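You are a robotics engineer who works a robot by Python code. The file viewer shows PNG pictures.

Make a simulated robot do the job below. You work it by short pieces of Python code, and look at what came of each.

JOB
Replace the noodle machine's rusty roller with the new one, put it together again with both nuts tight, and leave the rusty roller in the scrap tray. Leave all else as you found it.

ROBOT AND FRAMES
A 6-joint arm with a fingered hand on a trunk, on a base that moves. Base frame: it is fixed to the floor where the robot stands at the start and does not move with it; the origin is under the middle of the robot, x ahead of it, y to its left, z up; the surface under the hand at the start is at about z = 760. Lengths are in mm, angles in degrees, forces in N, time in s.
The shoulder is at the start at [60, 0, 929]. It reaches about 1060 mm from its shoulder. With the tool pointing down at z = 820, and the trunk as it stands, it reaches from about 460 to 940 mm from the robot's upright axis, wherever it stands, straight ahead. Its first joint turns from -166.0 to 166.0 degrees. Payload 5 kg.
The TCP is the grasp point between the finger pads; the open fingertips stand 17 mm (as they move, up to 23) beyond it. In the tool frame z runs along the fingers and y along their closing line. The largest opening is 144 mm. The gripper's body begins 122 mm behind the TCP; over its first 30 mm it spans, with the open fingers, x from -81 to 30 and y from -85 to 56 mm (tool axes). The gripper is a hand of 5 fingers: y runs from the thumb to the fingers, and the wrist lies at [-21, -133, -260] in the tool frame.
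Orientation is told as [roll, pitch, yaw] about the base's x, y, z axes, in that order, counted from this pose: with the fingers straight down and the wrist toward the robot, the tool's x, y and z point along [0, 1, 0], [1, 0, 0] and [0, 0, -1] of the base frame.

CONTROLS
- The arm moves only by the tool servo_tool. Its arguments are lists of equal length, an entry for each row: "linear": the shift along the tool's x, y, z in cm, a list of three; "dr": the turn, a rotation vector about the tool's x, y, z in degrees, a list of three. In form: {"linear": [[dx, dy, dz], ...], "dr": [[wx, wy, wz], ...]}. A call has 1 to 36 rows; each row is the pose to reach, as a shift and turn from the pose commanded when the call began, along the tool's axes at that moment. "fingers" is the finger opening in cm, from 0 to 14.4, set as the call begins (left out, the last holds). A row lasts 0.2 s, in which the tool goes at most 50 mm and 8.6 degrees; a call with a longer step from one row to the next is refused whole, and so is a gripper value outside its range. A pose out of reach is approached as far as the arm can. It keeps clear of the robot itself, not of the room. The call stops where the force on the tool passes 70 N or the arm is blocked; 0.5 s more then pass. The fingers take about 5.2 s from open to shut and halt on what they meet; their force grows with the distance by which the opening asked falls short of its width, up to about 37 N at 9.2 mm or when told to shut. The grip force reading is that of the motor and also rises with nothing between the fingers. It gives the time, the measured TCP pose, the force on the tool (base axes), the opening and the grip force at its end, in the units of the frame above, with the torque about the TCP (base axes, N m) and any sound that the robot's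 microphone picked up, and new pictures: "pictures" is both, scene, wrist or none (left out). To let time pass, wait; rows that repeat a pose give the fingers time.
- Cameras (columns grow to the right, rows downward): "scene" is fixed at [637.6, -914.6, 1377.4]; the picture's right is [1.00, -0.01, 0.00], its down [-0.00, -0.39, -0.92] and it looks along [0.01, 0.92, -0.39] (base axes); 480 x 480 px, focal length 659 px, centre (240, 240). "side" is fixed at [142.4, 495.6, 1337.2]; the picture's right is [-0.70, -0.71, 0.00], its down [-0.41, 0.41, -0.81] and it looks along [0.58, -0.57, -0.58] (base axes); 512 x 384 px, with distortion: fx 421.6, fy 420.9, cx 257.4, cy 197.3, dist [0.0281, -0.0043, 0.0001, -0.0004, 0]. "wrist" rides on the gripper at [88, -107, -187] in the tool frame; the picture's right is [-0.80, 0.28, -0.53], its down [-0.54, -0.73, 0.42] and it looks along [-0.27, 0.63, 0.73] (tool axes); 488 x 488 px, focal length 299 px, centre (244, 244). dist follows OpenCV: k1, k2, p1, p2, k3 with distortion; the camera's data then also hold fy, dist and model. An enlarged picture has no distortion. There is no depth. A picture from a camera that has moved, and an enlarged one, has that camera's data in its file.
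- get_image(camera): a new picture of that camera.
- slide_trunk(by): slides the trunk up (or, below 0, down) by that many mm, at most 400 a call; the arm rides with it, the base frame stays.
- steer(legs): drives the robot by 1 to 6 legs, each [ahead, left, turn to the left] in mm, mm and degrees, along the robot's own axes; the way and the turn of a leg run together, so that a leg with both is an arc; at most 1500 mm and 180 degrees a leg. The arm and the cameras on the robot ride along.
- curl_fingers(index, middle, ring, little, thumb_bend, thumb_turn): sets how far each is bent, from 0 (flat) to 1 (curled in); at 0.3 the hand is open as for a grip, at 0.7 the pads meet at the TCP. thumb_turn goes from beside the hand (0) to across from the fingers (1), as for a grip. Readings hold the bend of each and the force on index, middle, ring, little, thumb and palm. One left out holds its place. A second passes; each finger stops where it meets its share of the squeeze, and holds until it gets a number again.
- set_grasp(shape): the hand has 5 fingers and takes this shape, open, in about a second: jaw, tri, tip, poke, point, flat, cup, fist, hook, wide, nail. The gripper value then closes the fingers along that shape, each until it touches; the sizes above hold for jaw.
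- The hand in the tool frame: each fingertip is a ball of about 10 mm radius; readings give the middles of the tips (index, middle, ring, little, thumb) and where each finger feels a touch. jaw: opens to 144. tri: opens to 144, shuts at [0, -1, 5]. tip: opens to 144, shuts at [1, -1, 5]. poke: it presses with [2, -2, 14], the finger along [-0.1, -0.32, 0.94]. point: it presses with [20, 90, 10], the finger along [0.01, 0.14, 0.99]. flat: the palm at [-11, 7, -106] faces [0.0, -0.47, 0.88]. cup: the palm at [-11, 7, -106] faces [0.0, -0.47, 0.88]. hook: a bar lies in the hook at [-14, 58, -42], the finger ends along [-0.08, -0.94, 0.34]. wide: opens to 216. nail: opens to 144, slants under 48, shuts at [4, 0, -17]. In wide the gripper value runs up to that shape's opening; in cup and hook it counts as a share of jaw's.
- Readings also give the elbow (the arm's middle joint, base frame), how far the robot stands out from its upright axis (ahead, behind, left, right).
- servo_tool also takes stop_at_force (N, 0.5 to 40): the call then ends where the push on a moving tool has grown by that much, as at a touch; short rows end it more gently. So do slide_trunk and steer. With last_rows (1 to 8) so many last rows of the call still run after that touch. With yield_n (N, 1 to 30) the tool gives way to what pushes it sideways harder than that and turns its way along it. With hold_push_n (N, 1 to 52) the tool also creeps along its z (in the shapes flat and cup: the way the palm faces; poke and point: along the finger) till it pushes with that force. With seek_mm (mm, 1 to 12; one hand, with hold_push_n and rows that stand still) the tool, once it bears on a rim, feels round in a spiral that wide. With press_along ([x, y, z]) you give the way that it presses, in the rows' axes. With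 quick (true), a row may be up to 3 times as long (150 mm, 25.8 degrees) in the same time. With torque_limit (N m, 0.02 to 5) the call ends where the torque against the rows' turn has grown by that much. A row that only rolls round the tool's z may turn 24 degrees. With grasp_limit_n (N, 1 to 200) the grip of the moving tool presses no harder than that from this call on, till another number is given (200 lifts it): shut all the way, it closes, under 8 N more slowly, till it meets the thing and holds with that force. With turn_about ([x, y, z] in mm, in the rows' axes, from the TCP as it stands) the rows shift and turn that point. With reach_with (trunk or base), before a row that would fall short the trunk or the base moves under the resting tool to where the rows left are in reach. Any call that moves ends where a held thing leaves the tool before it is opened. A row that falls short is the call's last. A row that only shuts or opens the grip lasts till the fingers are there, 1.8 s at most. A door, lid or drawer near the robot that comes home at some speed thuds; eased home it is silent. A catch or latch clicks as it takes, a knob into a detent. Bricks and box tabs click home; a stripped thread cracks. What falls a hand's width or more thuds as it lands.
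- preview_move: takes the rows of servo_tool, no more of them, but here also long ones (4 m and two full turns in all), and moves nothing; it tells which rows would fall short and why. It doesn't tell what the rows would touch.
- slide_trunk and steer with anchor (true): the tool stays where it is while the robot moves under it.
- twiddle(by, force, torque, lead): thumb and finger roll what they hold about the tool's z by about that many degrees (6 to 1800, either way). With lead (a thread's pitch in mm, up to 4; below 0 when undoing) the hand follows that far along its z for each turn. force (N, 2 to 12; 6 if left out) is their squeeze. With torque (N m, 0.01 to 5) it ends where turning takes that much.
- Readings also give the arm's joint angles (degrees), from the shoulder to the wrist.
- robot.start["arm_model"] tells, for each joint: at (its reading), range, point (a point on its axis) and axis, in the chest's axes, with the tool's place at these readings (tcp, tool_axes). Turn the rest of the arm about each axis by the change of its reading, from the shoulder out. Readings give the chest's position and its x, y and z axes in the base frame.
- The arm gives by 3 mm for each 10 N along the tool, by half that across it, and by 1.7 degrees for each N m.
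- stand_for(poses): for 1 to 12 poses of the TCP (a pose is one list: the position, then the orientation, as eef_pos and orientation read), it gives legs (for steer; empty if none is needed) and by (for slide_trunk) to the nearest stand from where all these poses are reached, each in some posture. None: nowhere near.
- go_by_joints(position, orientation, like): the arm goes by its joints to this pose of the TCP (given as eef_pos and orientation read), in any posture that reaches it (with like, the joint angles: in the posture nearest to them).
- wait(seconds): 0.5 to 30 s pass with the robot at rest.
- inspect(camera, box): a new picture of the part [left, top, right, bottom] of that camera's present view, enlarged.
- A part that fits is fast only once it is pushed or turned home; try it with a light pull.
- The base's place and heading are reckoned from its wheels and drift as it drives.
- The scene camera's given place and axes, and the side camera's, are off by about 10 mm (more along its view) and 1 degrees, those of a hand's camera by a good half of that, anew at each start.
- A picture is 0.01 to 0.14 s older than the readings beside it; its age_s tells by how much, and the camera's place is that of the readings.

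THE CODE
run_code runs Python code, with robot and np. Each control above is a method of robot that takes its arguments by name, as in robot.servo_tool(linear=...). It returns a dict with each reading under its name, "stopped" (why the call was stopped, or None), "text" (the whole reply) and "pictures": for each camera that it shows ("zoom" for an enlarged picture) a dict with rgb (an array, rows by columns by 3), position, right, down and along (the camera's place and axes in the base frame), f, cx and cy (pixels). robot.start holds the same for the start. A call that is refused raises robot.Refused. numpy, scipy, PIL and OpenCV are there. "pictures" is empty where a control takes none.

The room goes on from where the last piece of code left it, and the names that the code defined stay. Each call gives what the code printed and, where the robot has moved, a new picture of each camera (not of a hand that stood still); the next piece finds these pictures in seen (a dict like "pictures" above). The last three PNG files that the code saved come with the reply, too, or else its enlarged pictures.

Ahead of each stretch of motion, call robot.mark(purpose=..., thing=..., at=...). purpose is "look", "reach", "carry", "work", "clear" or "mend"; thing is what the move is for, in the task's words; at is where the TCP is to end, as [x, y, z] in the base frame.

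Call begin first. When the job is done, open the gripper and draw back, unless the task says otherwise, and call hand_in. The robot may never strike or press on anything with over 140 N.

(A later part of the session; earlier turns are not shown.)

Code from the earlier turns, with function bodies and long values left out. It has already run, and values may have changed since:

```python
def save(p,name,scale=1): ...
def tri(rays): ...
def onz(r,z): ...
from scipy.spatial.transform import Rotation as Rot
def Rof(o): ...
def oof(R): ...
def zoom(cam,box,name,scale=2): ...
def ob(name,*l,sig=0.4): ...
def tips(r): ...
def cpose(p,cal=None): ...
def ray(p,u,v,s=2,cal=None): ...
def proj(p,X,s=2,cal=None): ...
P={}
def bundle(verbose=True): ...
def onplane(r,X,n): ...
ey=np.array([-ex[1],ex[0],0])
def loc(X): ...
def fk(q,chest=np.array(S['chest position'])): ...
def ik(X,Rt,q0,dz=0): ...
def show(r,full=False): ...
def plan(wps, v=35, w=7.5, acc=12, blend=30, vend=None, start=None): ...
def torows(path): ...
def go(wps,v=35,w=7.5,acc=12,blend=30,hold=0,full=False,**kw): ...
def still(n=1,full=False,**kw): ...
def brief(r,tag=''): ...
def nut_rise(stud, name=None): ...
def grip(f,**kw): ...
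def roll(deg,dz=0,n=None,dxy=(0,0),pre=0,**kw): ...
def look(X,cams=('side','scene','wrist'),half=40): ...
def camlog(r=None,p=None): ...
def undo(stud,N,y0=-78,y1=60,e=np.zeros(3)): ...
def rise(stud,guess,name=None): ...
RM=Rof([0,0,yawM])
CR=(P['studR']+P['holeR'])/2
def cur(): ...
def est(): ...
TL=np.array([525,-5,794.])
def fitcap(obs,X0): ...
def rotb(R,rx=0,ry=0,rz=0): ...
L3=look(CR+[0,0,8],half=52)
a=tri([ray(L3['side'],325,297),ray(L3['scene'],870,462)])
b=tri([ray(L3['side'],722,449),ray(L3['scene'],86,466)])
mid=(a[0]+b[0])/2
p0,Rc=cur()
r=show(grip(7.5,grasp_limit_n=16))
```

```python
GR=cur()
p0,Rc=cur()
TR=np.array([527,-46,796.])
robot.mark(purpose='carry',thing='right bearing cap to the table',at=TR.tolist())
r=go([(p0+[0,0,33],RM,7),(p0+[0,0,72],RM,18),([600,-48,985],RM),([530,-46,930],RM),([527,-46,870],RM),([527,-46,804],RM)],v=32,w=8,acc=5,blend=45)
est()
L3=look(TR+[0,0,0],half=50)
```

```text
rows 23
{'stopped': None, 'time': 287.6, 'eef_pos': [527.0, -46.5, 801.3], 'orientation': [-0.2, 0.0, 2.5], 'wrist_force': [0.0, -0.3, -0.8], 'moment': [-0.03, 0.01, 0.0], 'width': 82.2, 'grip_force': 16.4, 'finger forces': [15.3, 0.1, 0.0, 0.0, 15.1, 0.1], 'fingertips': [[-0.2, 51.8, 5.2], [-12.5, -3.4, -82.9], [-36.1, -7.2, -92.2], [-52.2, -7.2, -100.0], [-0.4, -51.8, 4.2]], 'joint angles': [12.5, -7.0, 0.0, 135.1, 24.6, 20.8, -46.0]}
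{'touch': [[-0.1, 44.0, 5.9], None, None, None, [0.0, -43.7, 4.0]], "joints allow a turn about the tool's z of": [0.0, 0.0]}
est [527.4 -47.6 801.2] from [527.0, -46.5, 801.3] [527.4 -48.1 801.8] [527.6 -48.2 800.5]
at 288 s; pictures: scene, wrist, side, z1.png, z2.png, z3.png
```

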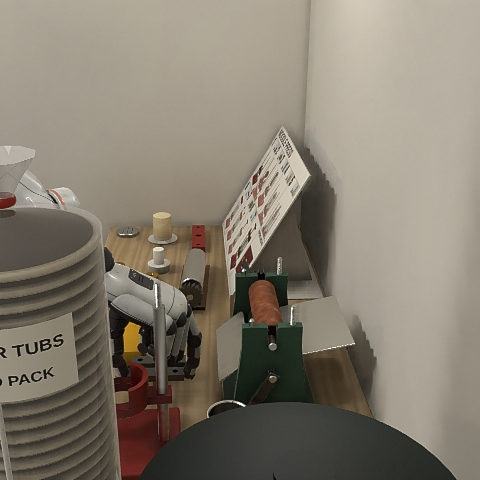

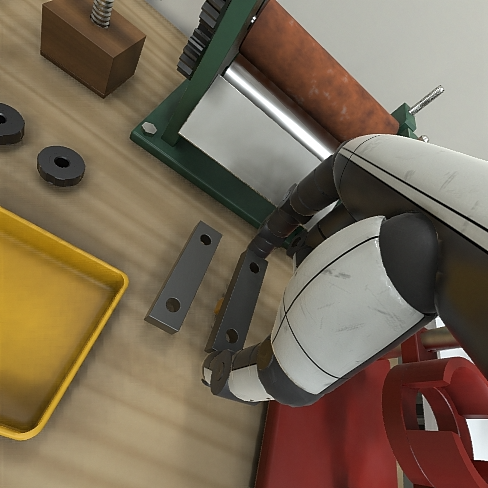

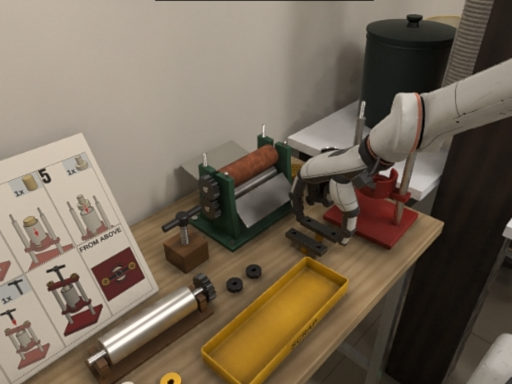

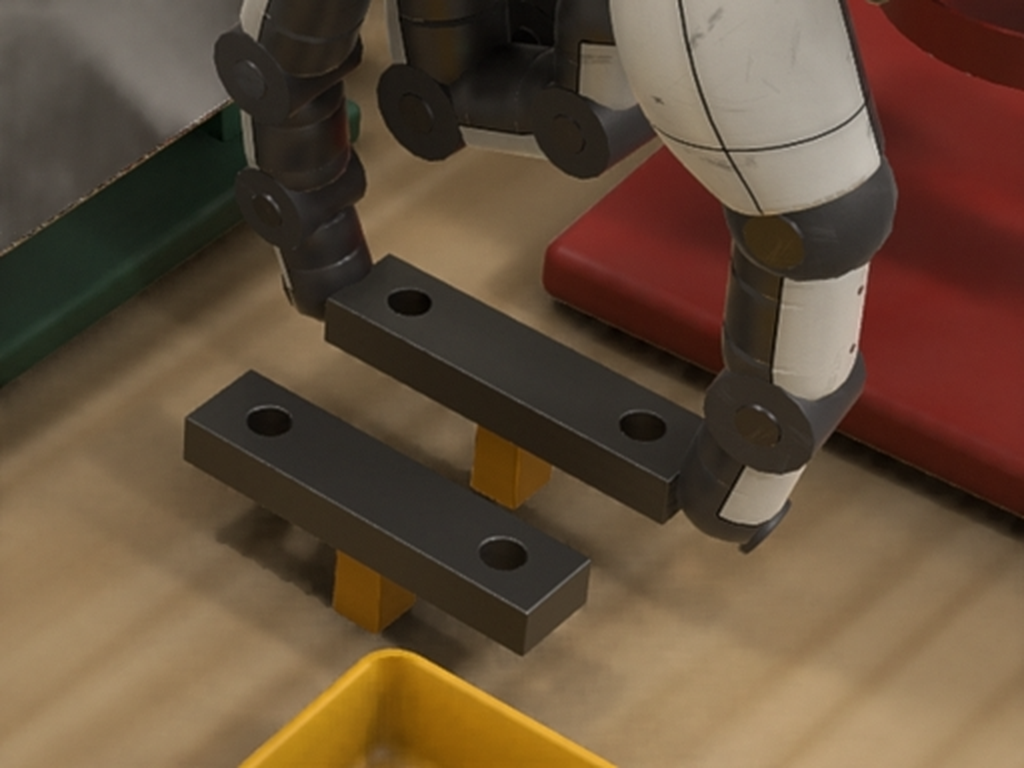

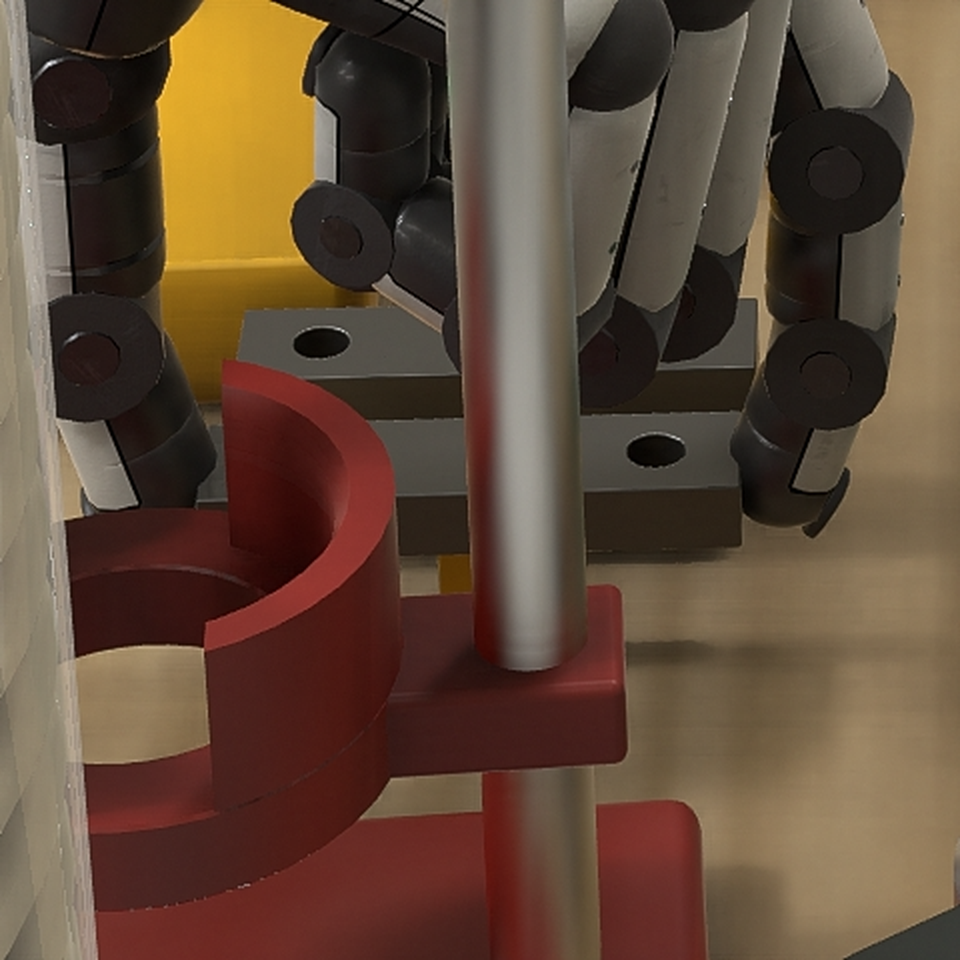

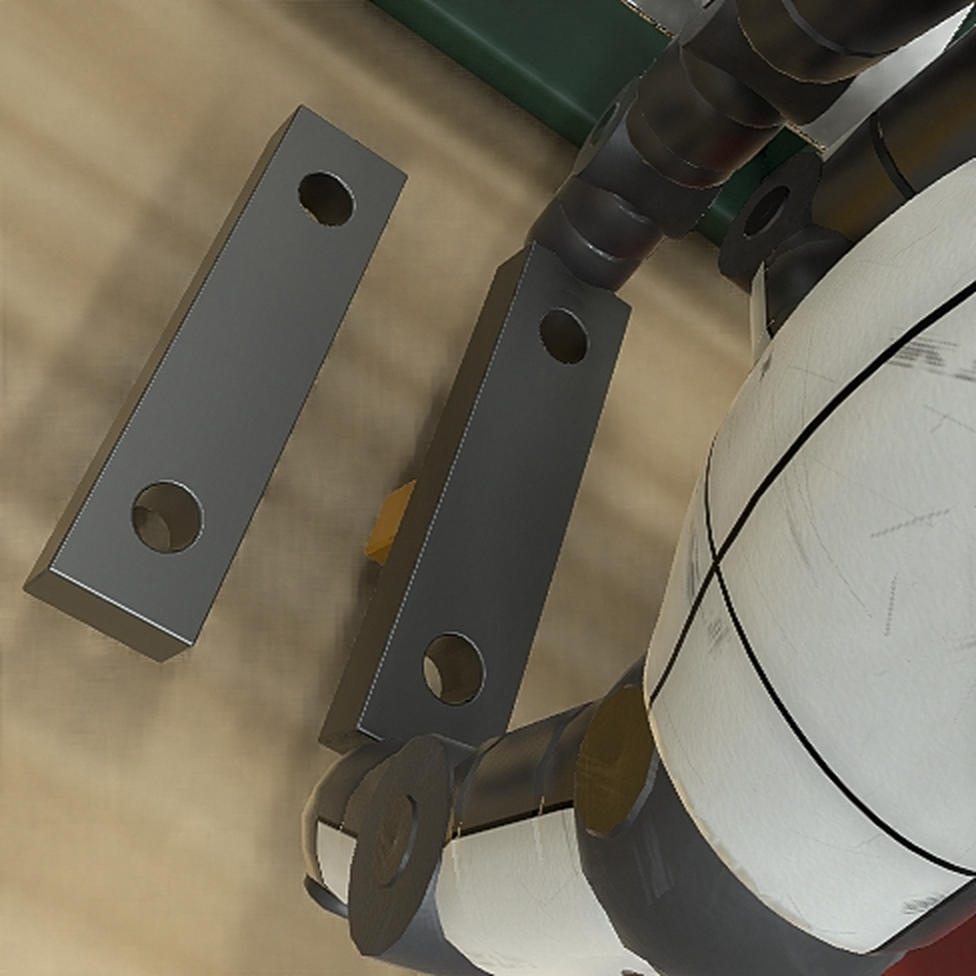

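```python
x=fitcap([(L3['side'],dict(s=(409,302),p=(642,425),bl=(327,299),br=(389,254),fl=(668,483),flb=(663,523),blb=(325,339),tfl=(514,510),tbl=(471,486))),
(L3['scene'],dict(s=(656,450),br=(742,485),brb=(741,546))),
(L3['wrist'],dict(s=(564,336),p=(453,668),fl=(358,727),flb=(318,741),bl=(535,241),blb=(497,269),br=(632,305),tfl=(365,553)))],TR)
p0,Rc=cur()
r=go([(p0+[0,0,-3.5],rotb(Rc,np.clip(-x[3]-0.5,-3,3))),(p0+[0,0,-11],None)],v=1.5,acc=3,stop_at_force=2.2)
est()
if r['stopped']:
    TRs=cur()
    robot.mark(purpose='clear',thing='right bearing cap on the table',at=(cur()[0]+[0,0,50]).tolist())
    brief(grip(10.0),'open')
L3=look(TR+[0,0,0],half=50)
```

```text
cap [526.6 -48.6 801.8] rpy [-1.   0.2  3. ] wrist off [-0.1  0.5 -0.7] cost 7.8 sd [0.1 0.2 0.2 0.6 0.3 0.2]
rows 8
{'stopped': "stopped in row 7: the force on the tool changed by as much as was asked; the commanded pose now lies on the row's line, as far along as the tool got", 'time': 289.5, 'eef_pos': [526.4, -45.9, 794.5], 'orientation': [0.2, -0.1, 2.4], 'wrist_force': [1.2, 0.7, -0.7], 'moment': [0.02, -0.01, -0.01], 'width': 81.9, 'grip_force': 16.0, 'finger forces': [15.6, 0.0, 0.0, 0.0, 15.1, 0.0], 'fingertips': [[-0.2, 51.8, 5.2], [-12.5, -3.4, -82.9], [-36.1, -7.2, -92.2], [-52.2, -7.2, -100.0], [0.5, -53.3, 4.2]], 'joint angles': [12.7, -6.4, 0.0, 135.7, 28.0, 20.0, -49.0]}
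{'touch': [[-0.6, 44.4, 6.7], None, None, None, [0.5, -43.8, 4.6]], "joints allow a turn about the tool's z of": [0.0, 0.0], 'stopped in row 7': "the force on the tool changed by as much as was asked; the commanded pose now lies on the row's line, as far along as the tool got"}
est [526.9 -46.7 794.6] from [526.4, -45.9, 794.5] [526.1 -47.  794.8] [528.1 -47.2 794.4]
open None t 291.0 [526.4, -45.9, 794.7] [0.2, 0.0, 2.4] F [-0.1, 0.8, -0.6] M [-0.02, 0.02, 0.01] w 100.8 ff 0.1 0.0 {}
at 291 s; pictures: scene, wrist, side, z1.png, z2.png, z3.png
```

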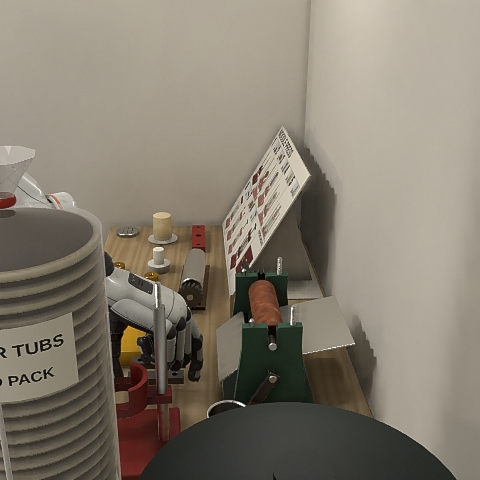

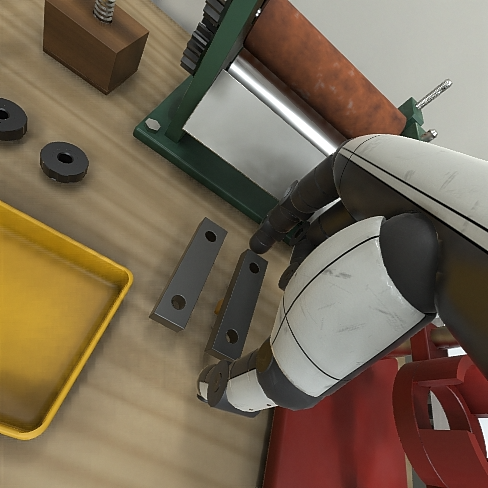

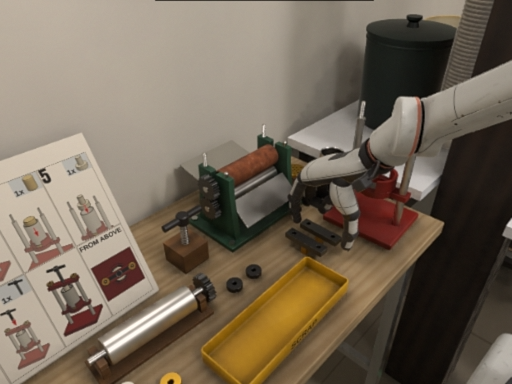

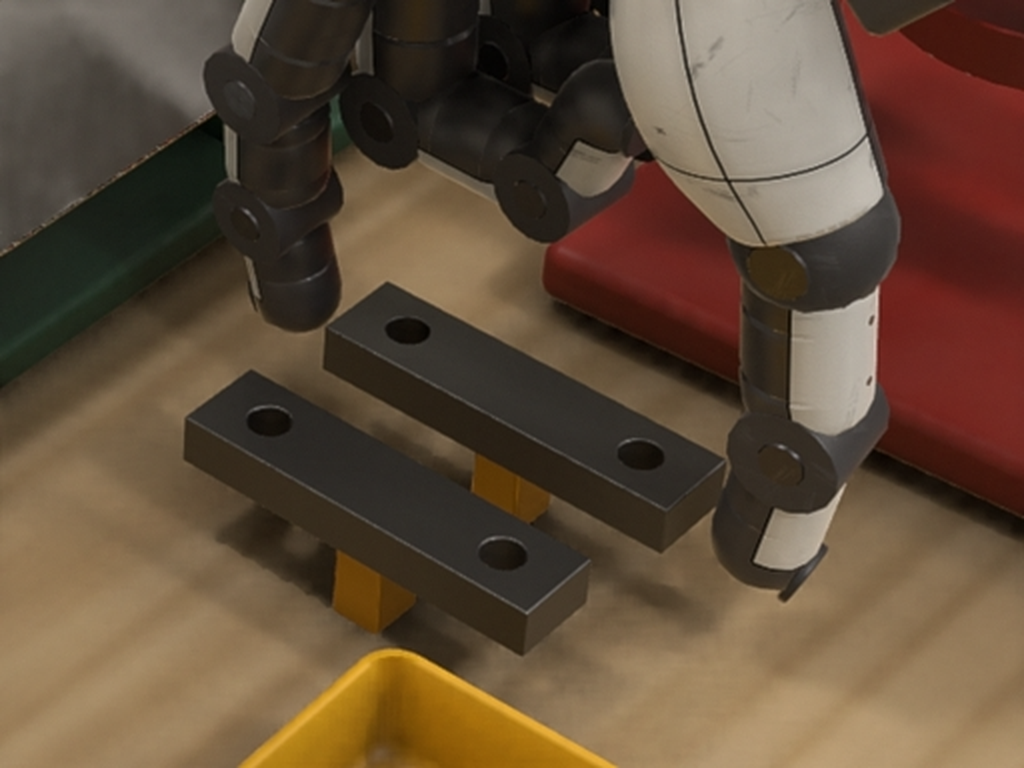

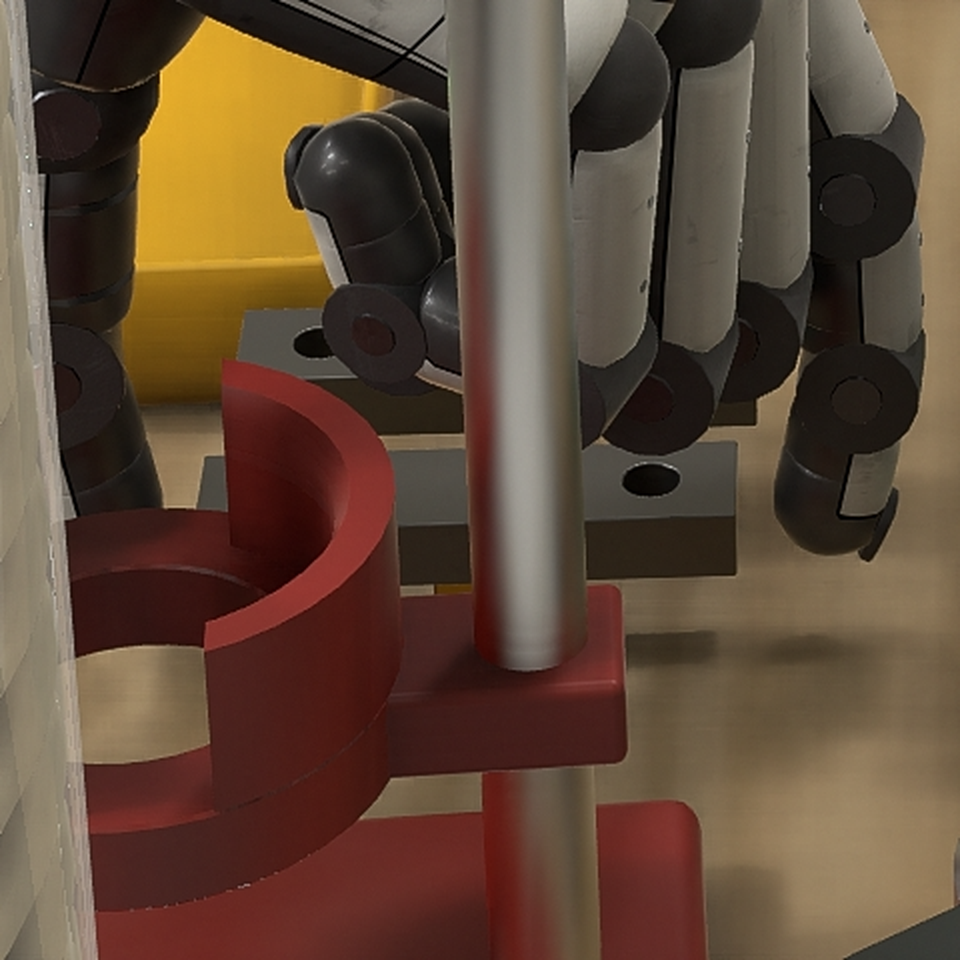

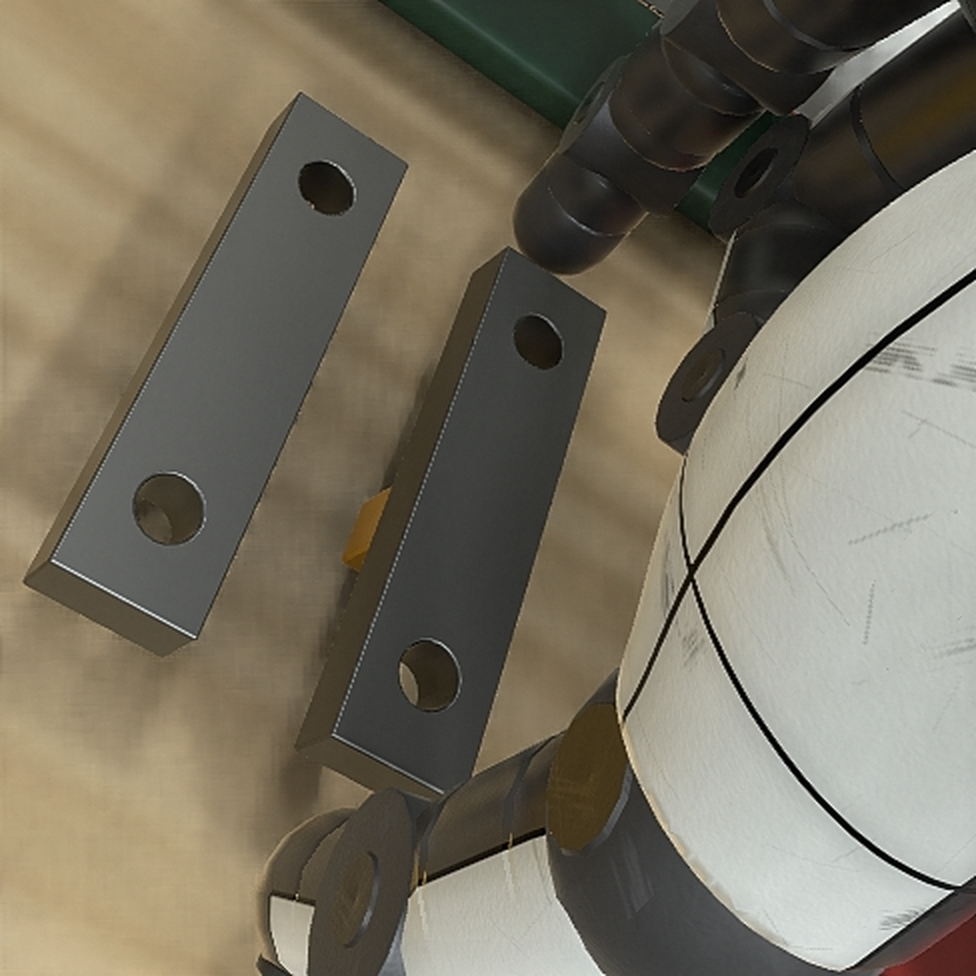

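```python
capR_t=fitcap([(L3['side'],dict(s=(408,329),p=(640,453),bl=(326,326),br=(388,281),fl=(666,511),flb=(661,552),blb=(324,367),fr=(727,460))),
(L3['scene'],dict(s=(651,480),br=(738,514),brb=(736,576),bl=(737,442),fl=(205,457))),
(L3['wrist'],dict(s=(538,341),p=(430,675),fl=(333,734),flb=(294,748),bl=(509,246),blb=(472,274),br=(607,312),tfl=(342,560)))],TR)
T2=zoom('wrist',[0,190,260,450],'z1.png')
p0,Rc=cur()
C=(P['studL']+P['studR']+P['holeL']+P['holeR'])/4; C[2]=923.3
AX=C+[0,0,-40.4]
GP=AX+10*ey+[0.6,0,5+2.5]
robot.mark(purpose='reach',thing='rusty roller',at=GP.tolist())
r=go([(p0+[0,0,30],Rc,12),(p0+[0,5,110],RM),([580,-20,975],RM),(GP+[0,0,75],RM)],v=35,w=8,acc=7,blend=50)
show(robot.set_grasp(shape='tri'))
est()
T3=zoom('scene',[232,255,322,345],'z2.png')
T4=zoom('side',[190,115,305,201],'z3.png')
```

```text
cap [525.5 -47.7 795.3] rpy [-0.3  0.   3.2] wrist off [ 1.4  0.5 -0. ] cost 9.1 sd [0.1 0.2 0.1 0.7 0.2 0.1]
rows 16
{'stopped': None, 'time': 295.3, 'eef_pos': [699.0, 2.7, 966.7], 'orientation': [0.0, -0.2, 3.1], 'wrist_force': [0.5, 1.0, -0.5], 'moment': [-0.01, -0.03, -0.01], 'width': 100.9, 'grip_force': 0.1, 'finger forces': [0.1, 0.0, 0.0, 0.0, 0.0, 0.1], 'fingertips': [[-0.3, 59.3, 6.3], [-13.0, -4.7, -66.7], [-35.3, -9.8, -77.5], [-50.8, -11.5, -87.8], [-0.2, -60.9, 3.9]], 'joint angles': [2.9, 9.3, 0.0, 92.3, -7.2, 48.2, -21.3]}
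{"joints allow a turn about the tool's z of": [110.0, -100.0]}
{'stopped': None, 'time': 296.2, 'eef_pos': [700.3, 3.1, 966.6], 'orientation': [0.1, -0.2, 3.1], 'wrist_force': [-0.2, 0.0, -0.1], 'moment': [-0.01, -0.01, 0.02], 'width': 136.1, 'grip_force': 0.2, 'finger forces': [0.1, 0.0, 0.0, 0.0, 0.0, 0.1], 'fingertips': [[12.1, 81.1, 5.1], [-11.8, 77.0, 5.8], [-35.3, -9.8, -77.5], [-50.8, -11.5, -87.8], [-0.7, -82.6, 2.9]], 'joint angles': [3.0, 9.4, 0.0, 92.2, -7.1, 48.2, -21.5]}
est [699.9   2.5 967. ] from [700.3, 3.1, 966.6] [699.3   1.8 967.3] [700.    2.7 967.1]
at 297 s; pictures: scene, wrist, side, z1.png, z2.png, z3.png
```

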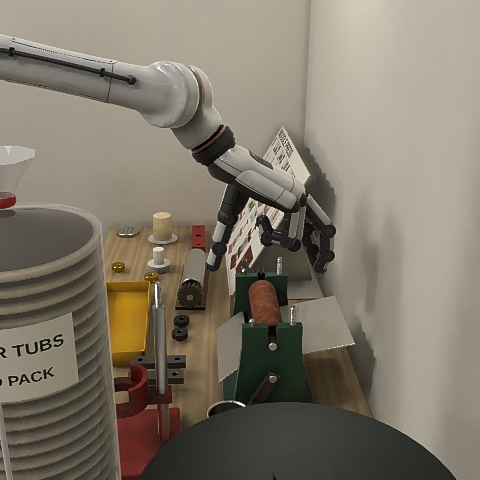

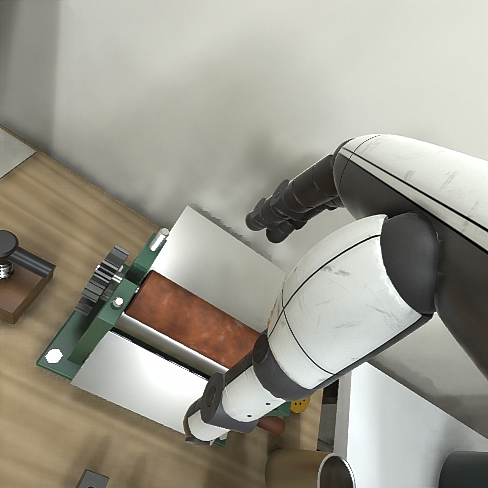

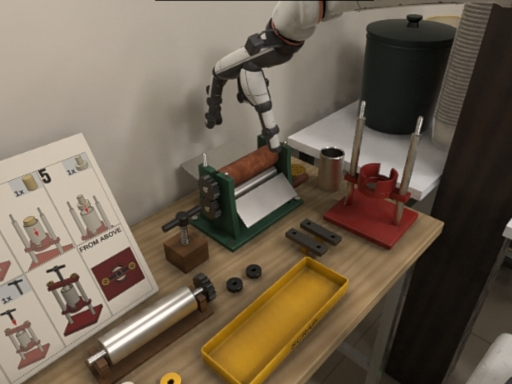

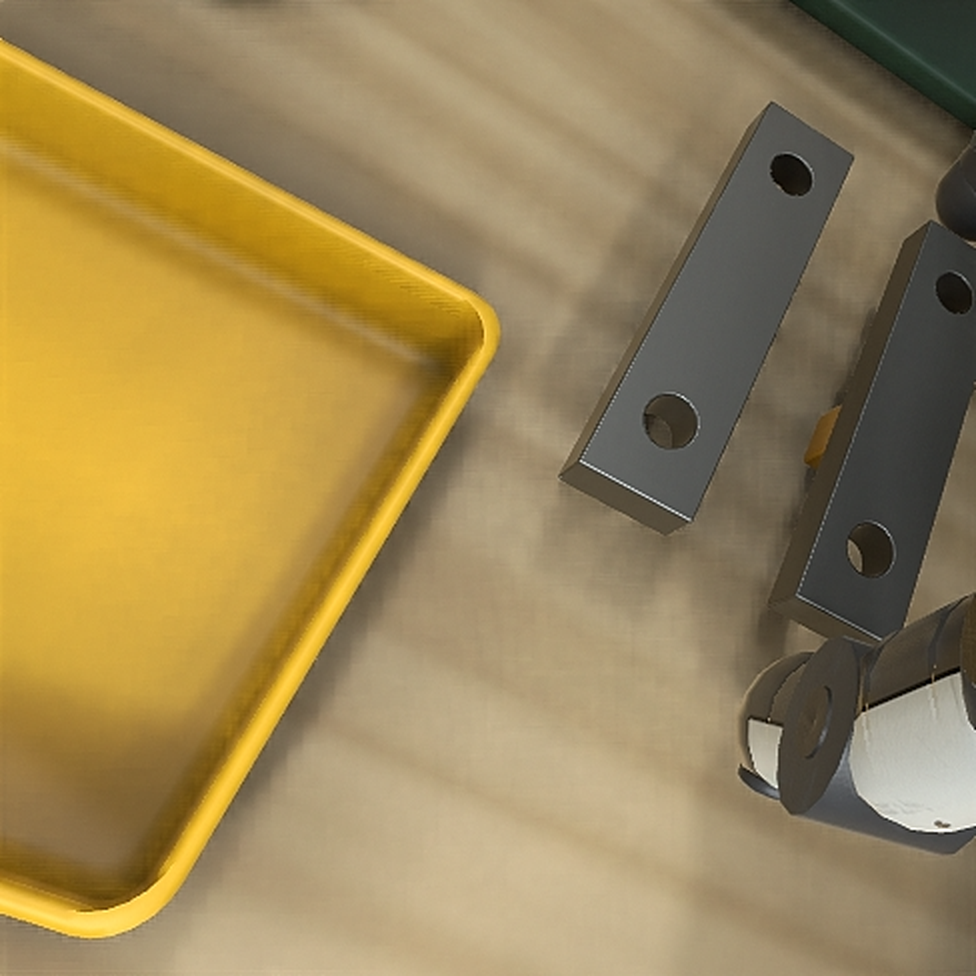

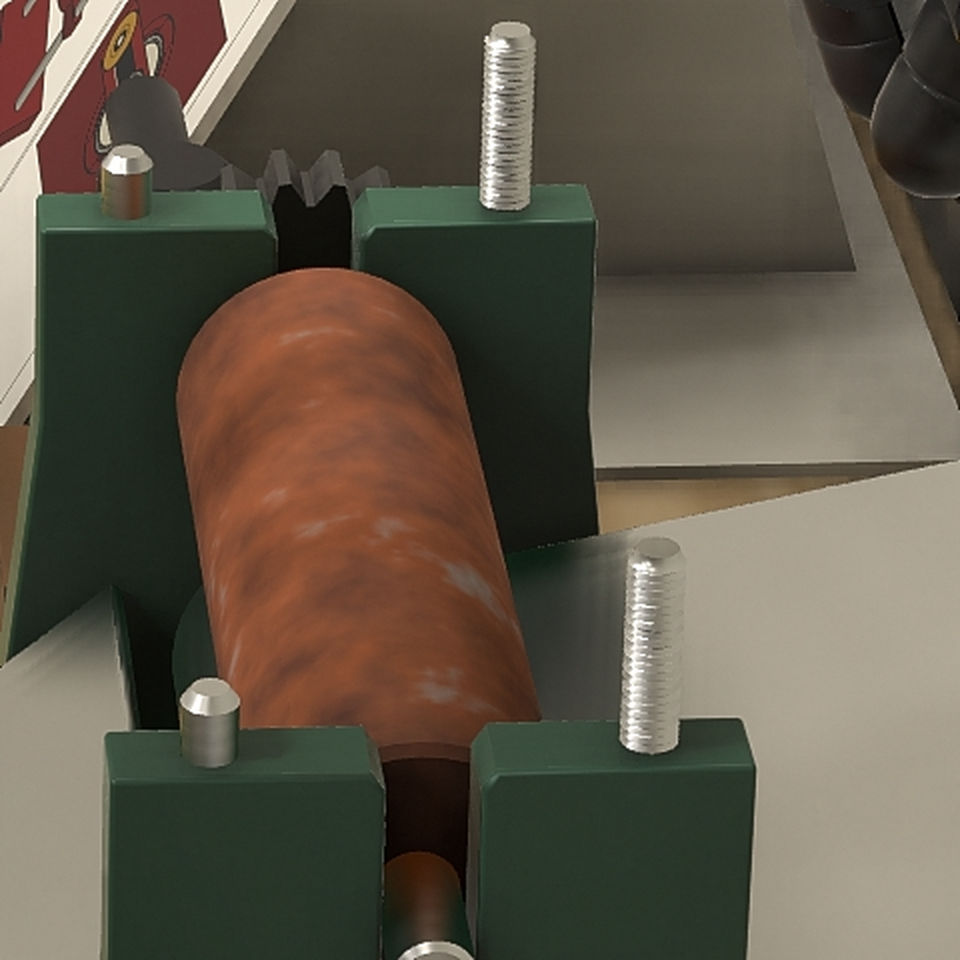

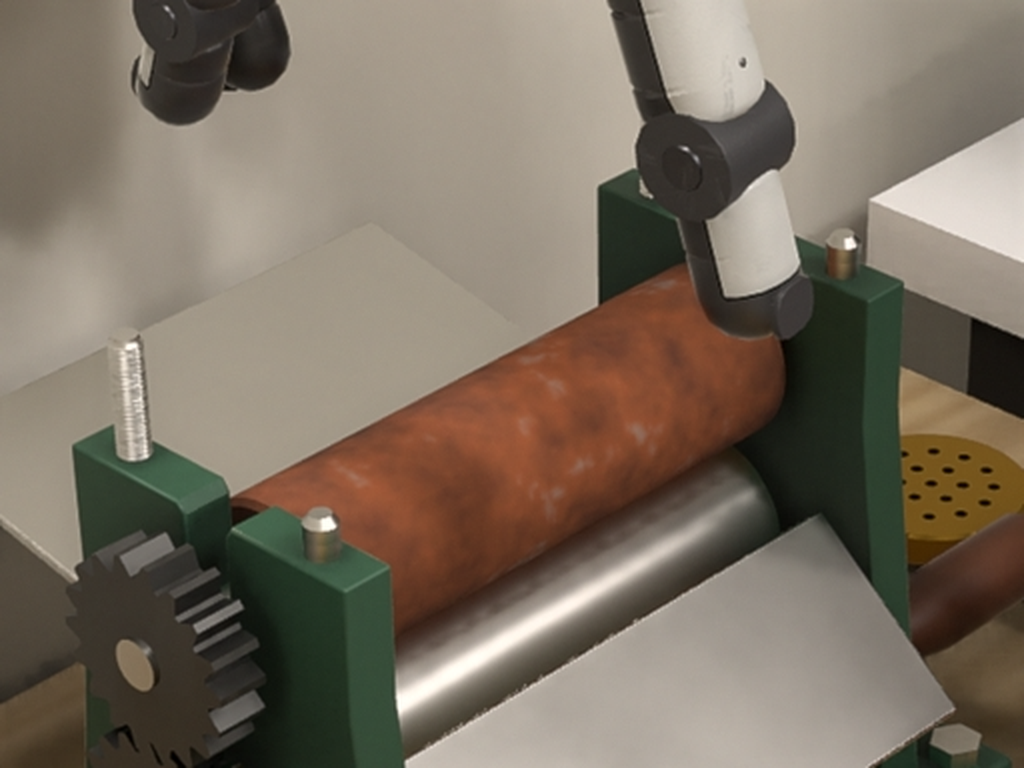

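```python
print('tray inner',[onz(ray(T2,u,v),790) for u,v in ((0,57),(450,293),(0,886),(60,908),(470,360),(180,850))])
W0=zoom('wrist',[70,215,190,335],'z1.png')
r=go([(GP+[0,0,25],RM,7),(GP,RM,6)],v=7,acc=3,fingers=6.2)
est()
r=show(grip(0,grasp_limit_n=34))
est()
W1=zoom('wrist',[0,130,330,460],'z3.png')
T3b=zoom('scene',[222,265,322,365],'z2.png')
```

```text
tray inner [array([491.5, 109.3, 790. ]), array([497.8,  37.5, 790. ]), array([406.9,  36.4, 790. ]), array([407.2,  29.5, 790. ]), array([489.8,  28.4, 790. ]), array([416.7,  21.9, 790. ])]
rows 14
{'stopped': None, 'time': 299.6, 'eef_pos': [699.7, 0.4, 889.0], 'orientation': [0.1, -0.1, 2.4], 'wrist_force': [-0.7, 0.6, -0.7], 'moment': [-0.03, -0.01, 0.01], 'width': 61.2, 'grip_force': 0.1, 'finger forces': [0.0, 0.0, 0.0, 0.1, 0.1, 0.0], 'fingertips': [[12.4, 40.7, 5.7], [-11.0, 40.8, 5.1], [-35.3, -9.8, -77.5], [-52.2, -12.8, -86.8], [-0.1, -42.9, 4.0]], 'joint angles': [3.0, 12.0, 0.0, 100.0, -2.7, 36.2, -19.2]}
{"joints allow a turn about the tool's z of": [130.0, -110.0]}
est [699.8   0.7 888.9] from [699.7, 0.4, 889.0] [699.4   1.  888.9] [700.4   0.6 888.9]
{'stopped': None, 'time': 301.3, 'eef_pos': [699.9, 0.5, 889.3], 'orientation': [0.1, -0.2, 2.4], 'wrist_force': [-0.1, -1.3, 0.6], 'moment': [0.03, 0.03, -0.01], 'width': 37.3, 'grip_force': 34.3, 'finger forces': [17.8, 13.6, 0.1, 0.1, 32.1, 0.1], 'fingertips': [[11.6, 28.4, 6.2], [-13.1, 28.5, 5.3], [-34.7, -9.8, -86.3], [-50.9, -10.3, -94.0], [-0.7, -30.3, 3.9]], 'joint angles': [3.0, 12.0, 0.0, 99.9, -2.8, 36.2, -19.2]}
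{'mean force': [0.62, -0.27, 0.26], 'touch': [[12.5, 22.0, 6.1], [-12.1, 21.8, 6.4], None, None, [-0.1, -22.9, 4.3]], "joints allow a turn about the tool's z of": [130.0, -110.0]}
est [700.2   0.6 889.4] from [699.9, 0.5, 889.3] [700.    0.6 889.8] [700.6   0.7 889.2]
at 301 s; pictures: scene, wrist, side, z1.png, z3.png, z2.png
```

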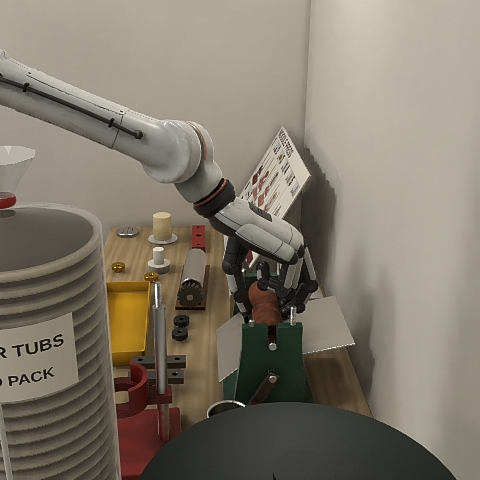

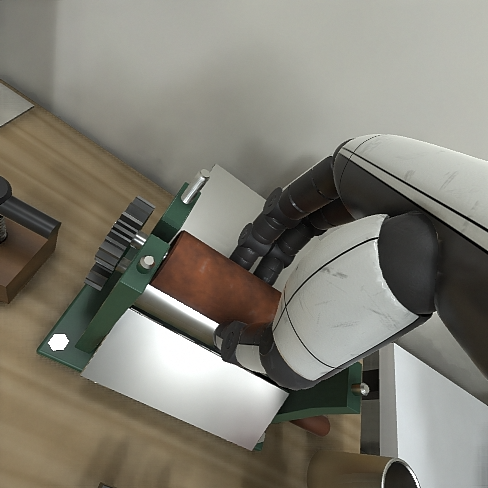

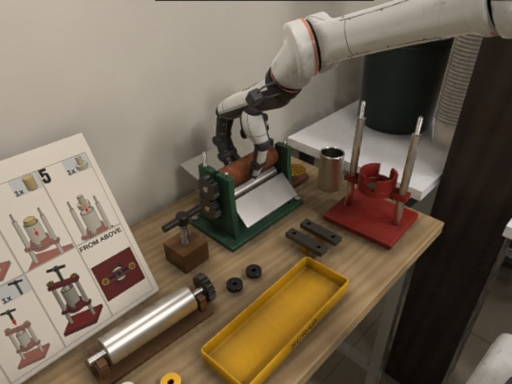

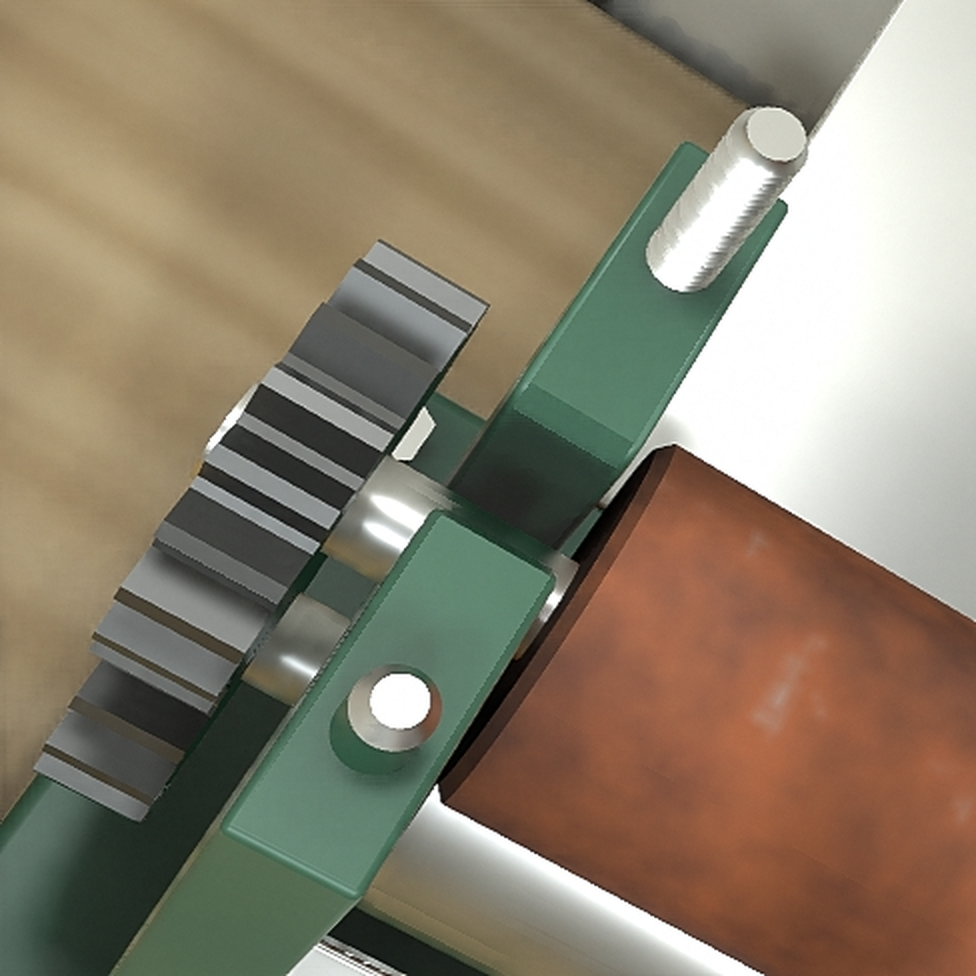

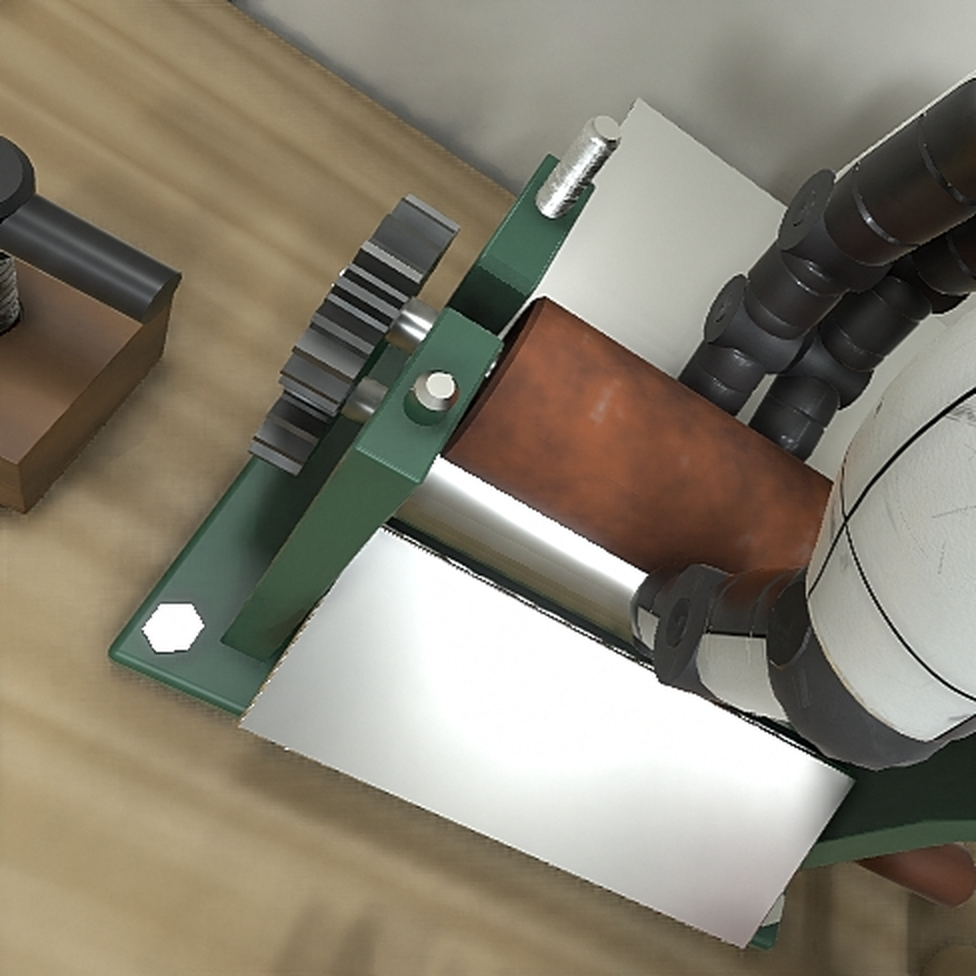

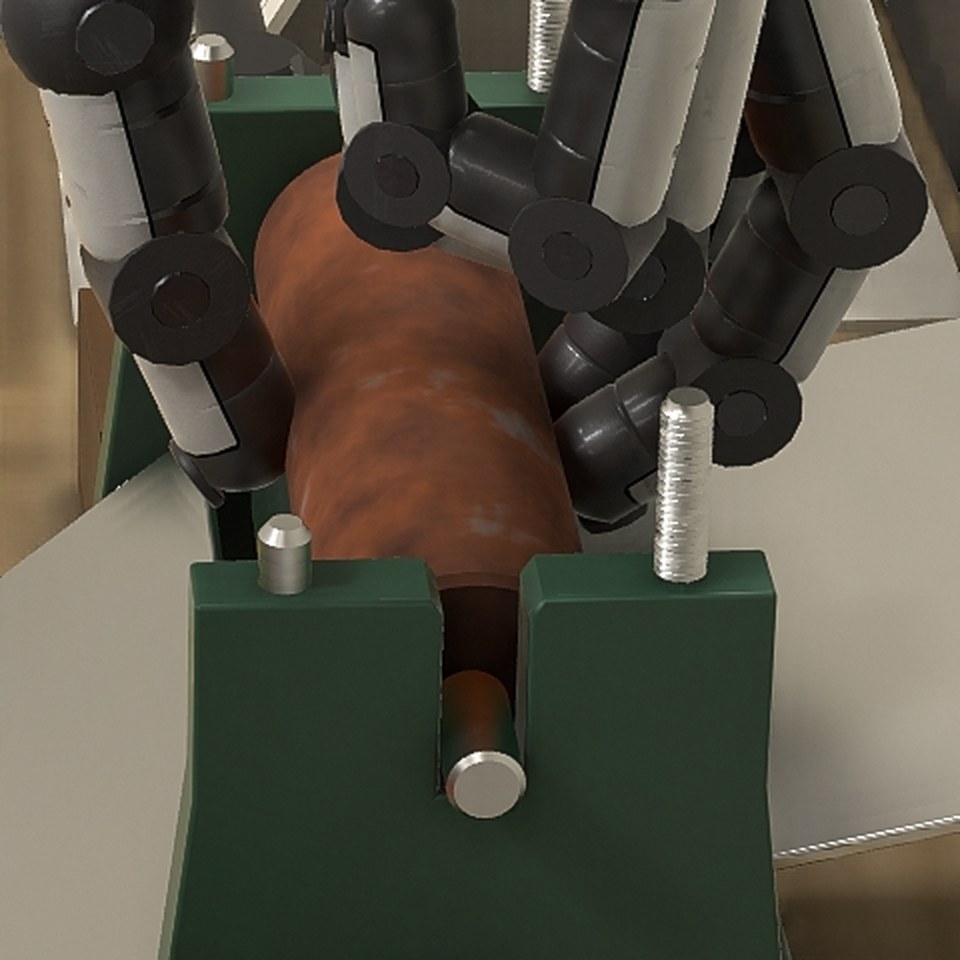

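```python
GOLD=cur()
p0,Rc=cur()
TRAY=np.array([442,159,801.])
robot.mark(purpose='carry',thing='rusty roller to the scrap tray',at=TRAY.tolist())
r=go([(p0+[0,0,38],RM,7),(p0+[0,0,68],RM,14)],v=14,acc=4)
est()
W2=zoom('wrist',[0,130,330,460],'z3.png')
T3c=zoom('scene',[222,240,322,340],'z2.png')
T4c=zoom('side',[180,90,320,195],'z1.png')
RT=Rof([0,0,4.6])
path=plan([([600,50,960],RT),([450,155,930],RT),([442,159,880],RT),([442,159,820],RT)],v=30,acc=5,blend=50)
print(robot.preview_move(**torows(path))['text'])
```

```text
rows 11
{'stopped': None, 'time': 303.8, 'eef_pos': [701.6, 0.9, 957.9], 'orientation': [-0.4, 0.1, 3.1], 'wrist_force': [-0.9, -0.3, -8.0], 'moment': [0.01, 0.05, 0.01], 'width': 36.1, 'grip_force': 34.2, 'finger forces': [16.5, 12.9, 0.1, 0.0, 30.2, 0.0], 'fingertips': [[11.6, 28.4, 6.2], [-12.9, 28.5, 4.5], [-35.1, -7.6, -92.5], [-52.5, -6.9, -100.0], [-0.7, -30.3, 3.9]], 'joint angles': [2.9, 9.9, 0.0, 92.7, -7.4, 47.4, -21.1]}
{'touch': [[11.3, 21.8, 7.0], [-13.4, 22.0, 5.9], None, None, [0.6, -22.5, 4.6]], "joints allow a turn about the tool's z of": [120.0, -100.0]}
est [700.8   0.7 957.9] from [701.6, 0.9, 957.9] [699.9   1.6 957.9] [700.7  -0.4 957.9]
every row is in reach
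fingertips at the last pose, as now bent (base frame): [[470.0, 175.0, 815.0], [472.0, 150.0, 816.0], [438.0, 125.0, 914.0], [439.0, 108.0, 921.0], [412.0, 158.0, 817.0]]
at 304 s; pictures: scene, wrist, side, z3.png, z2.png, z1.png
```

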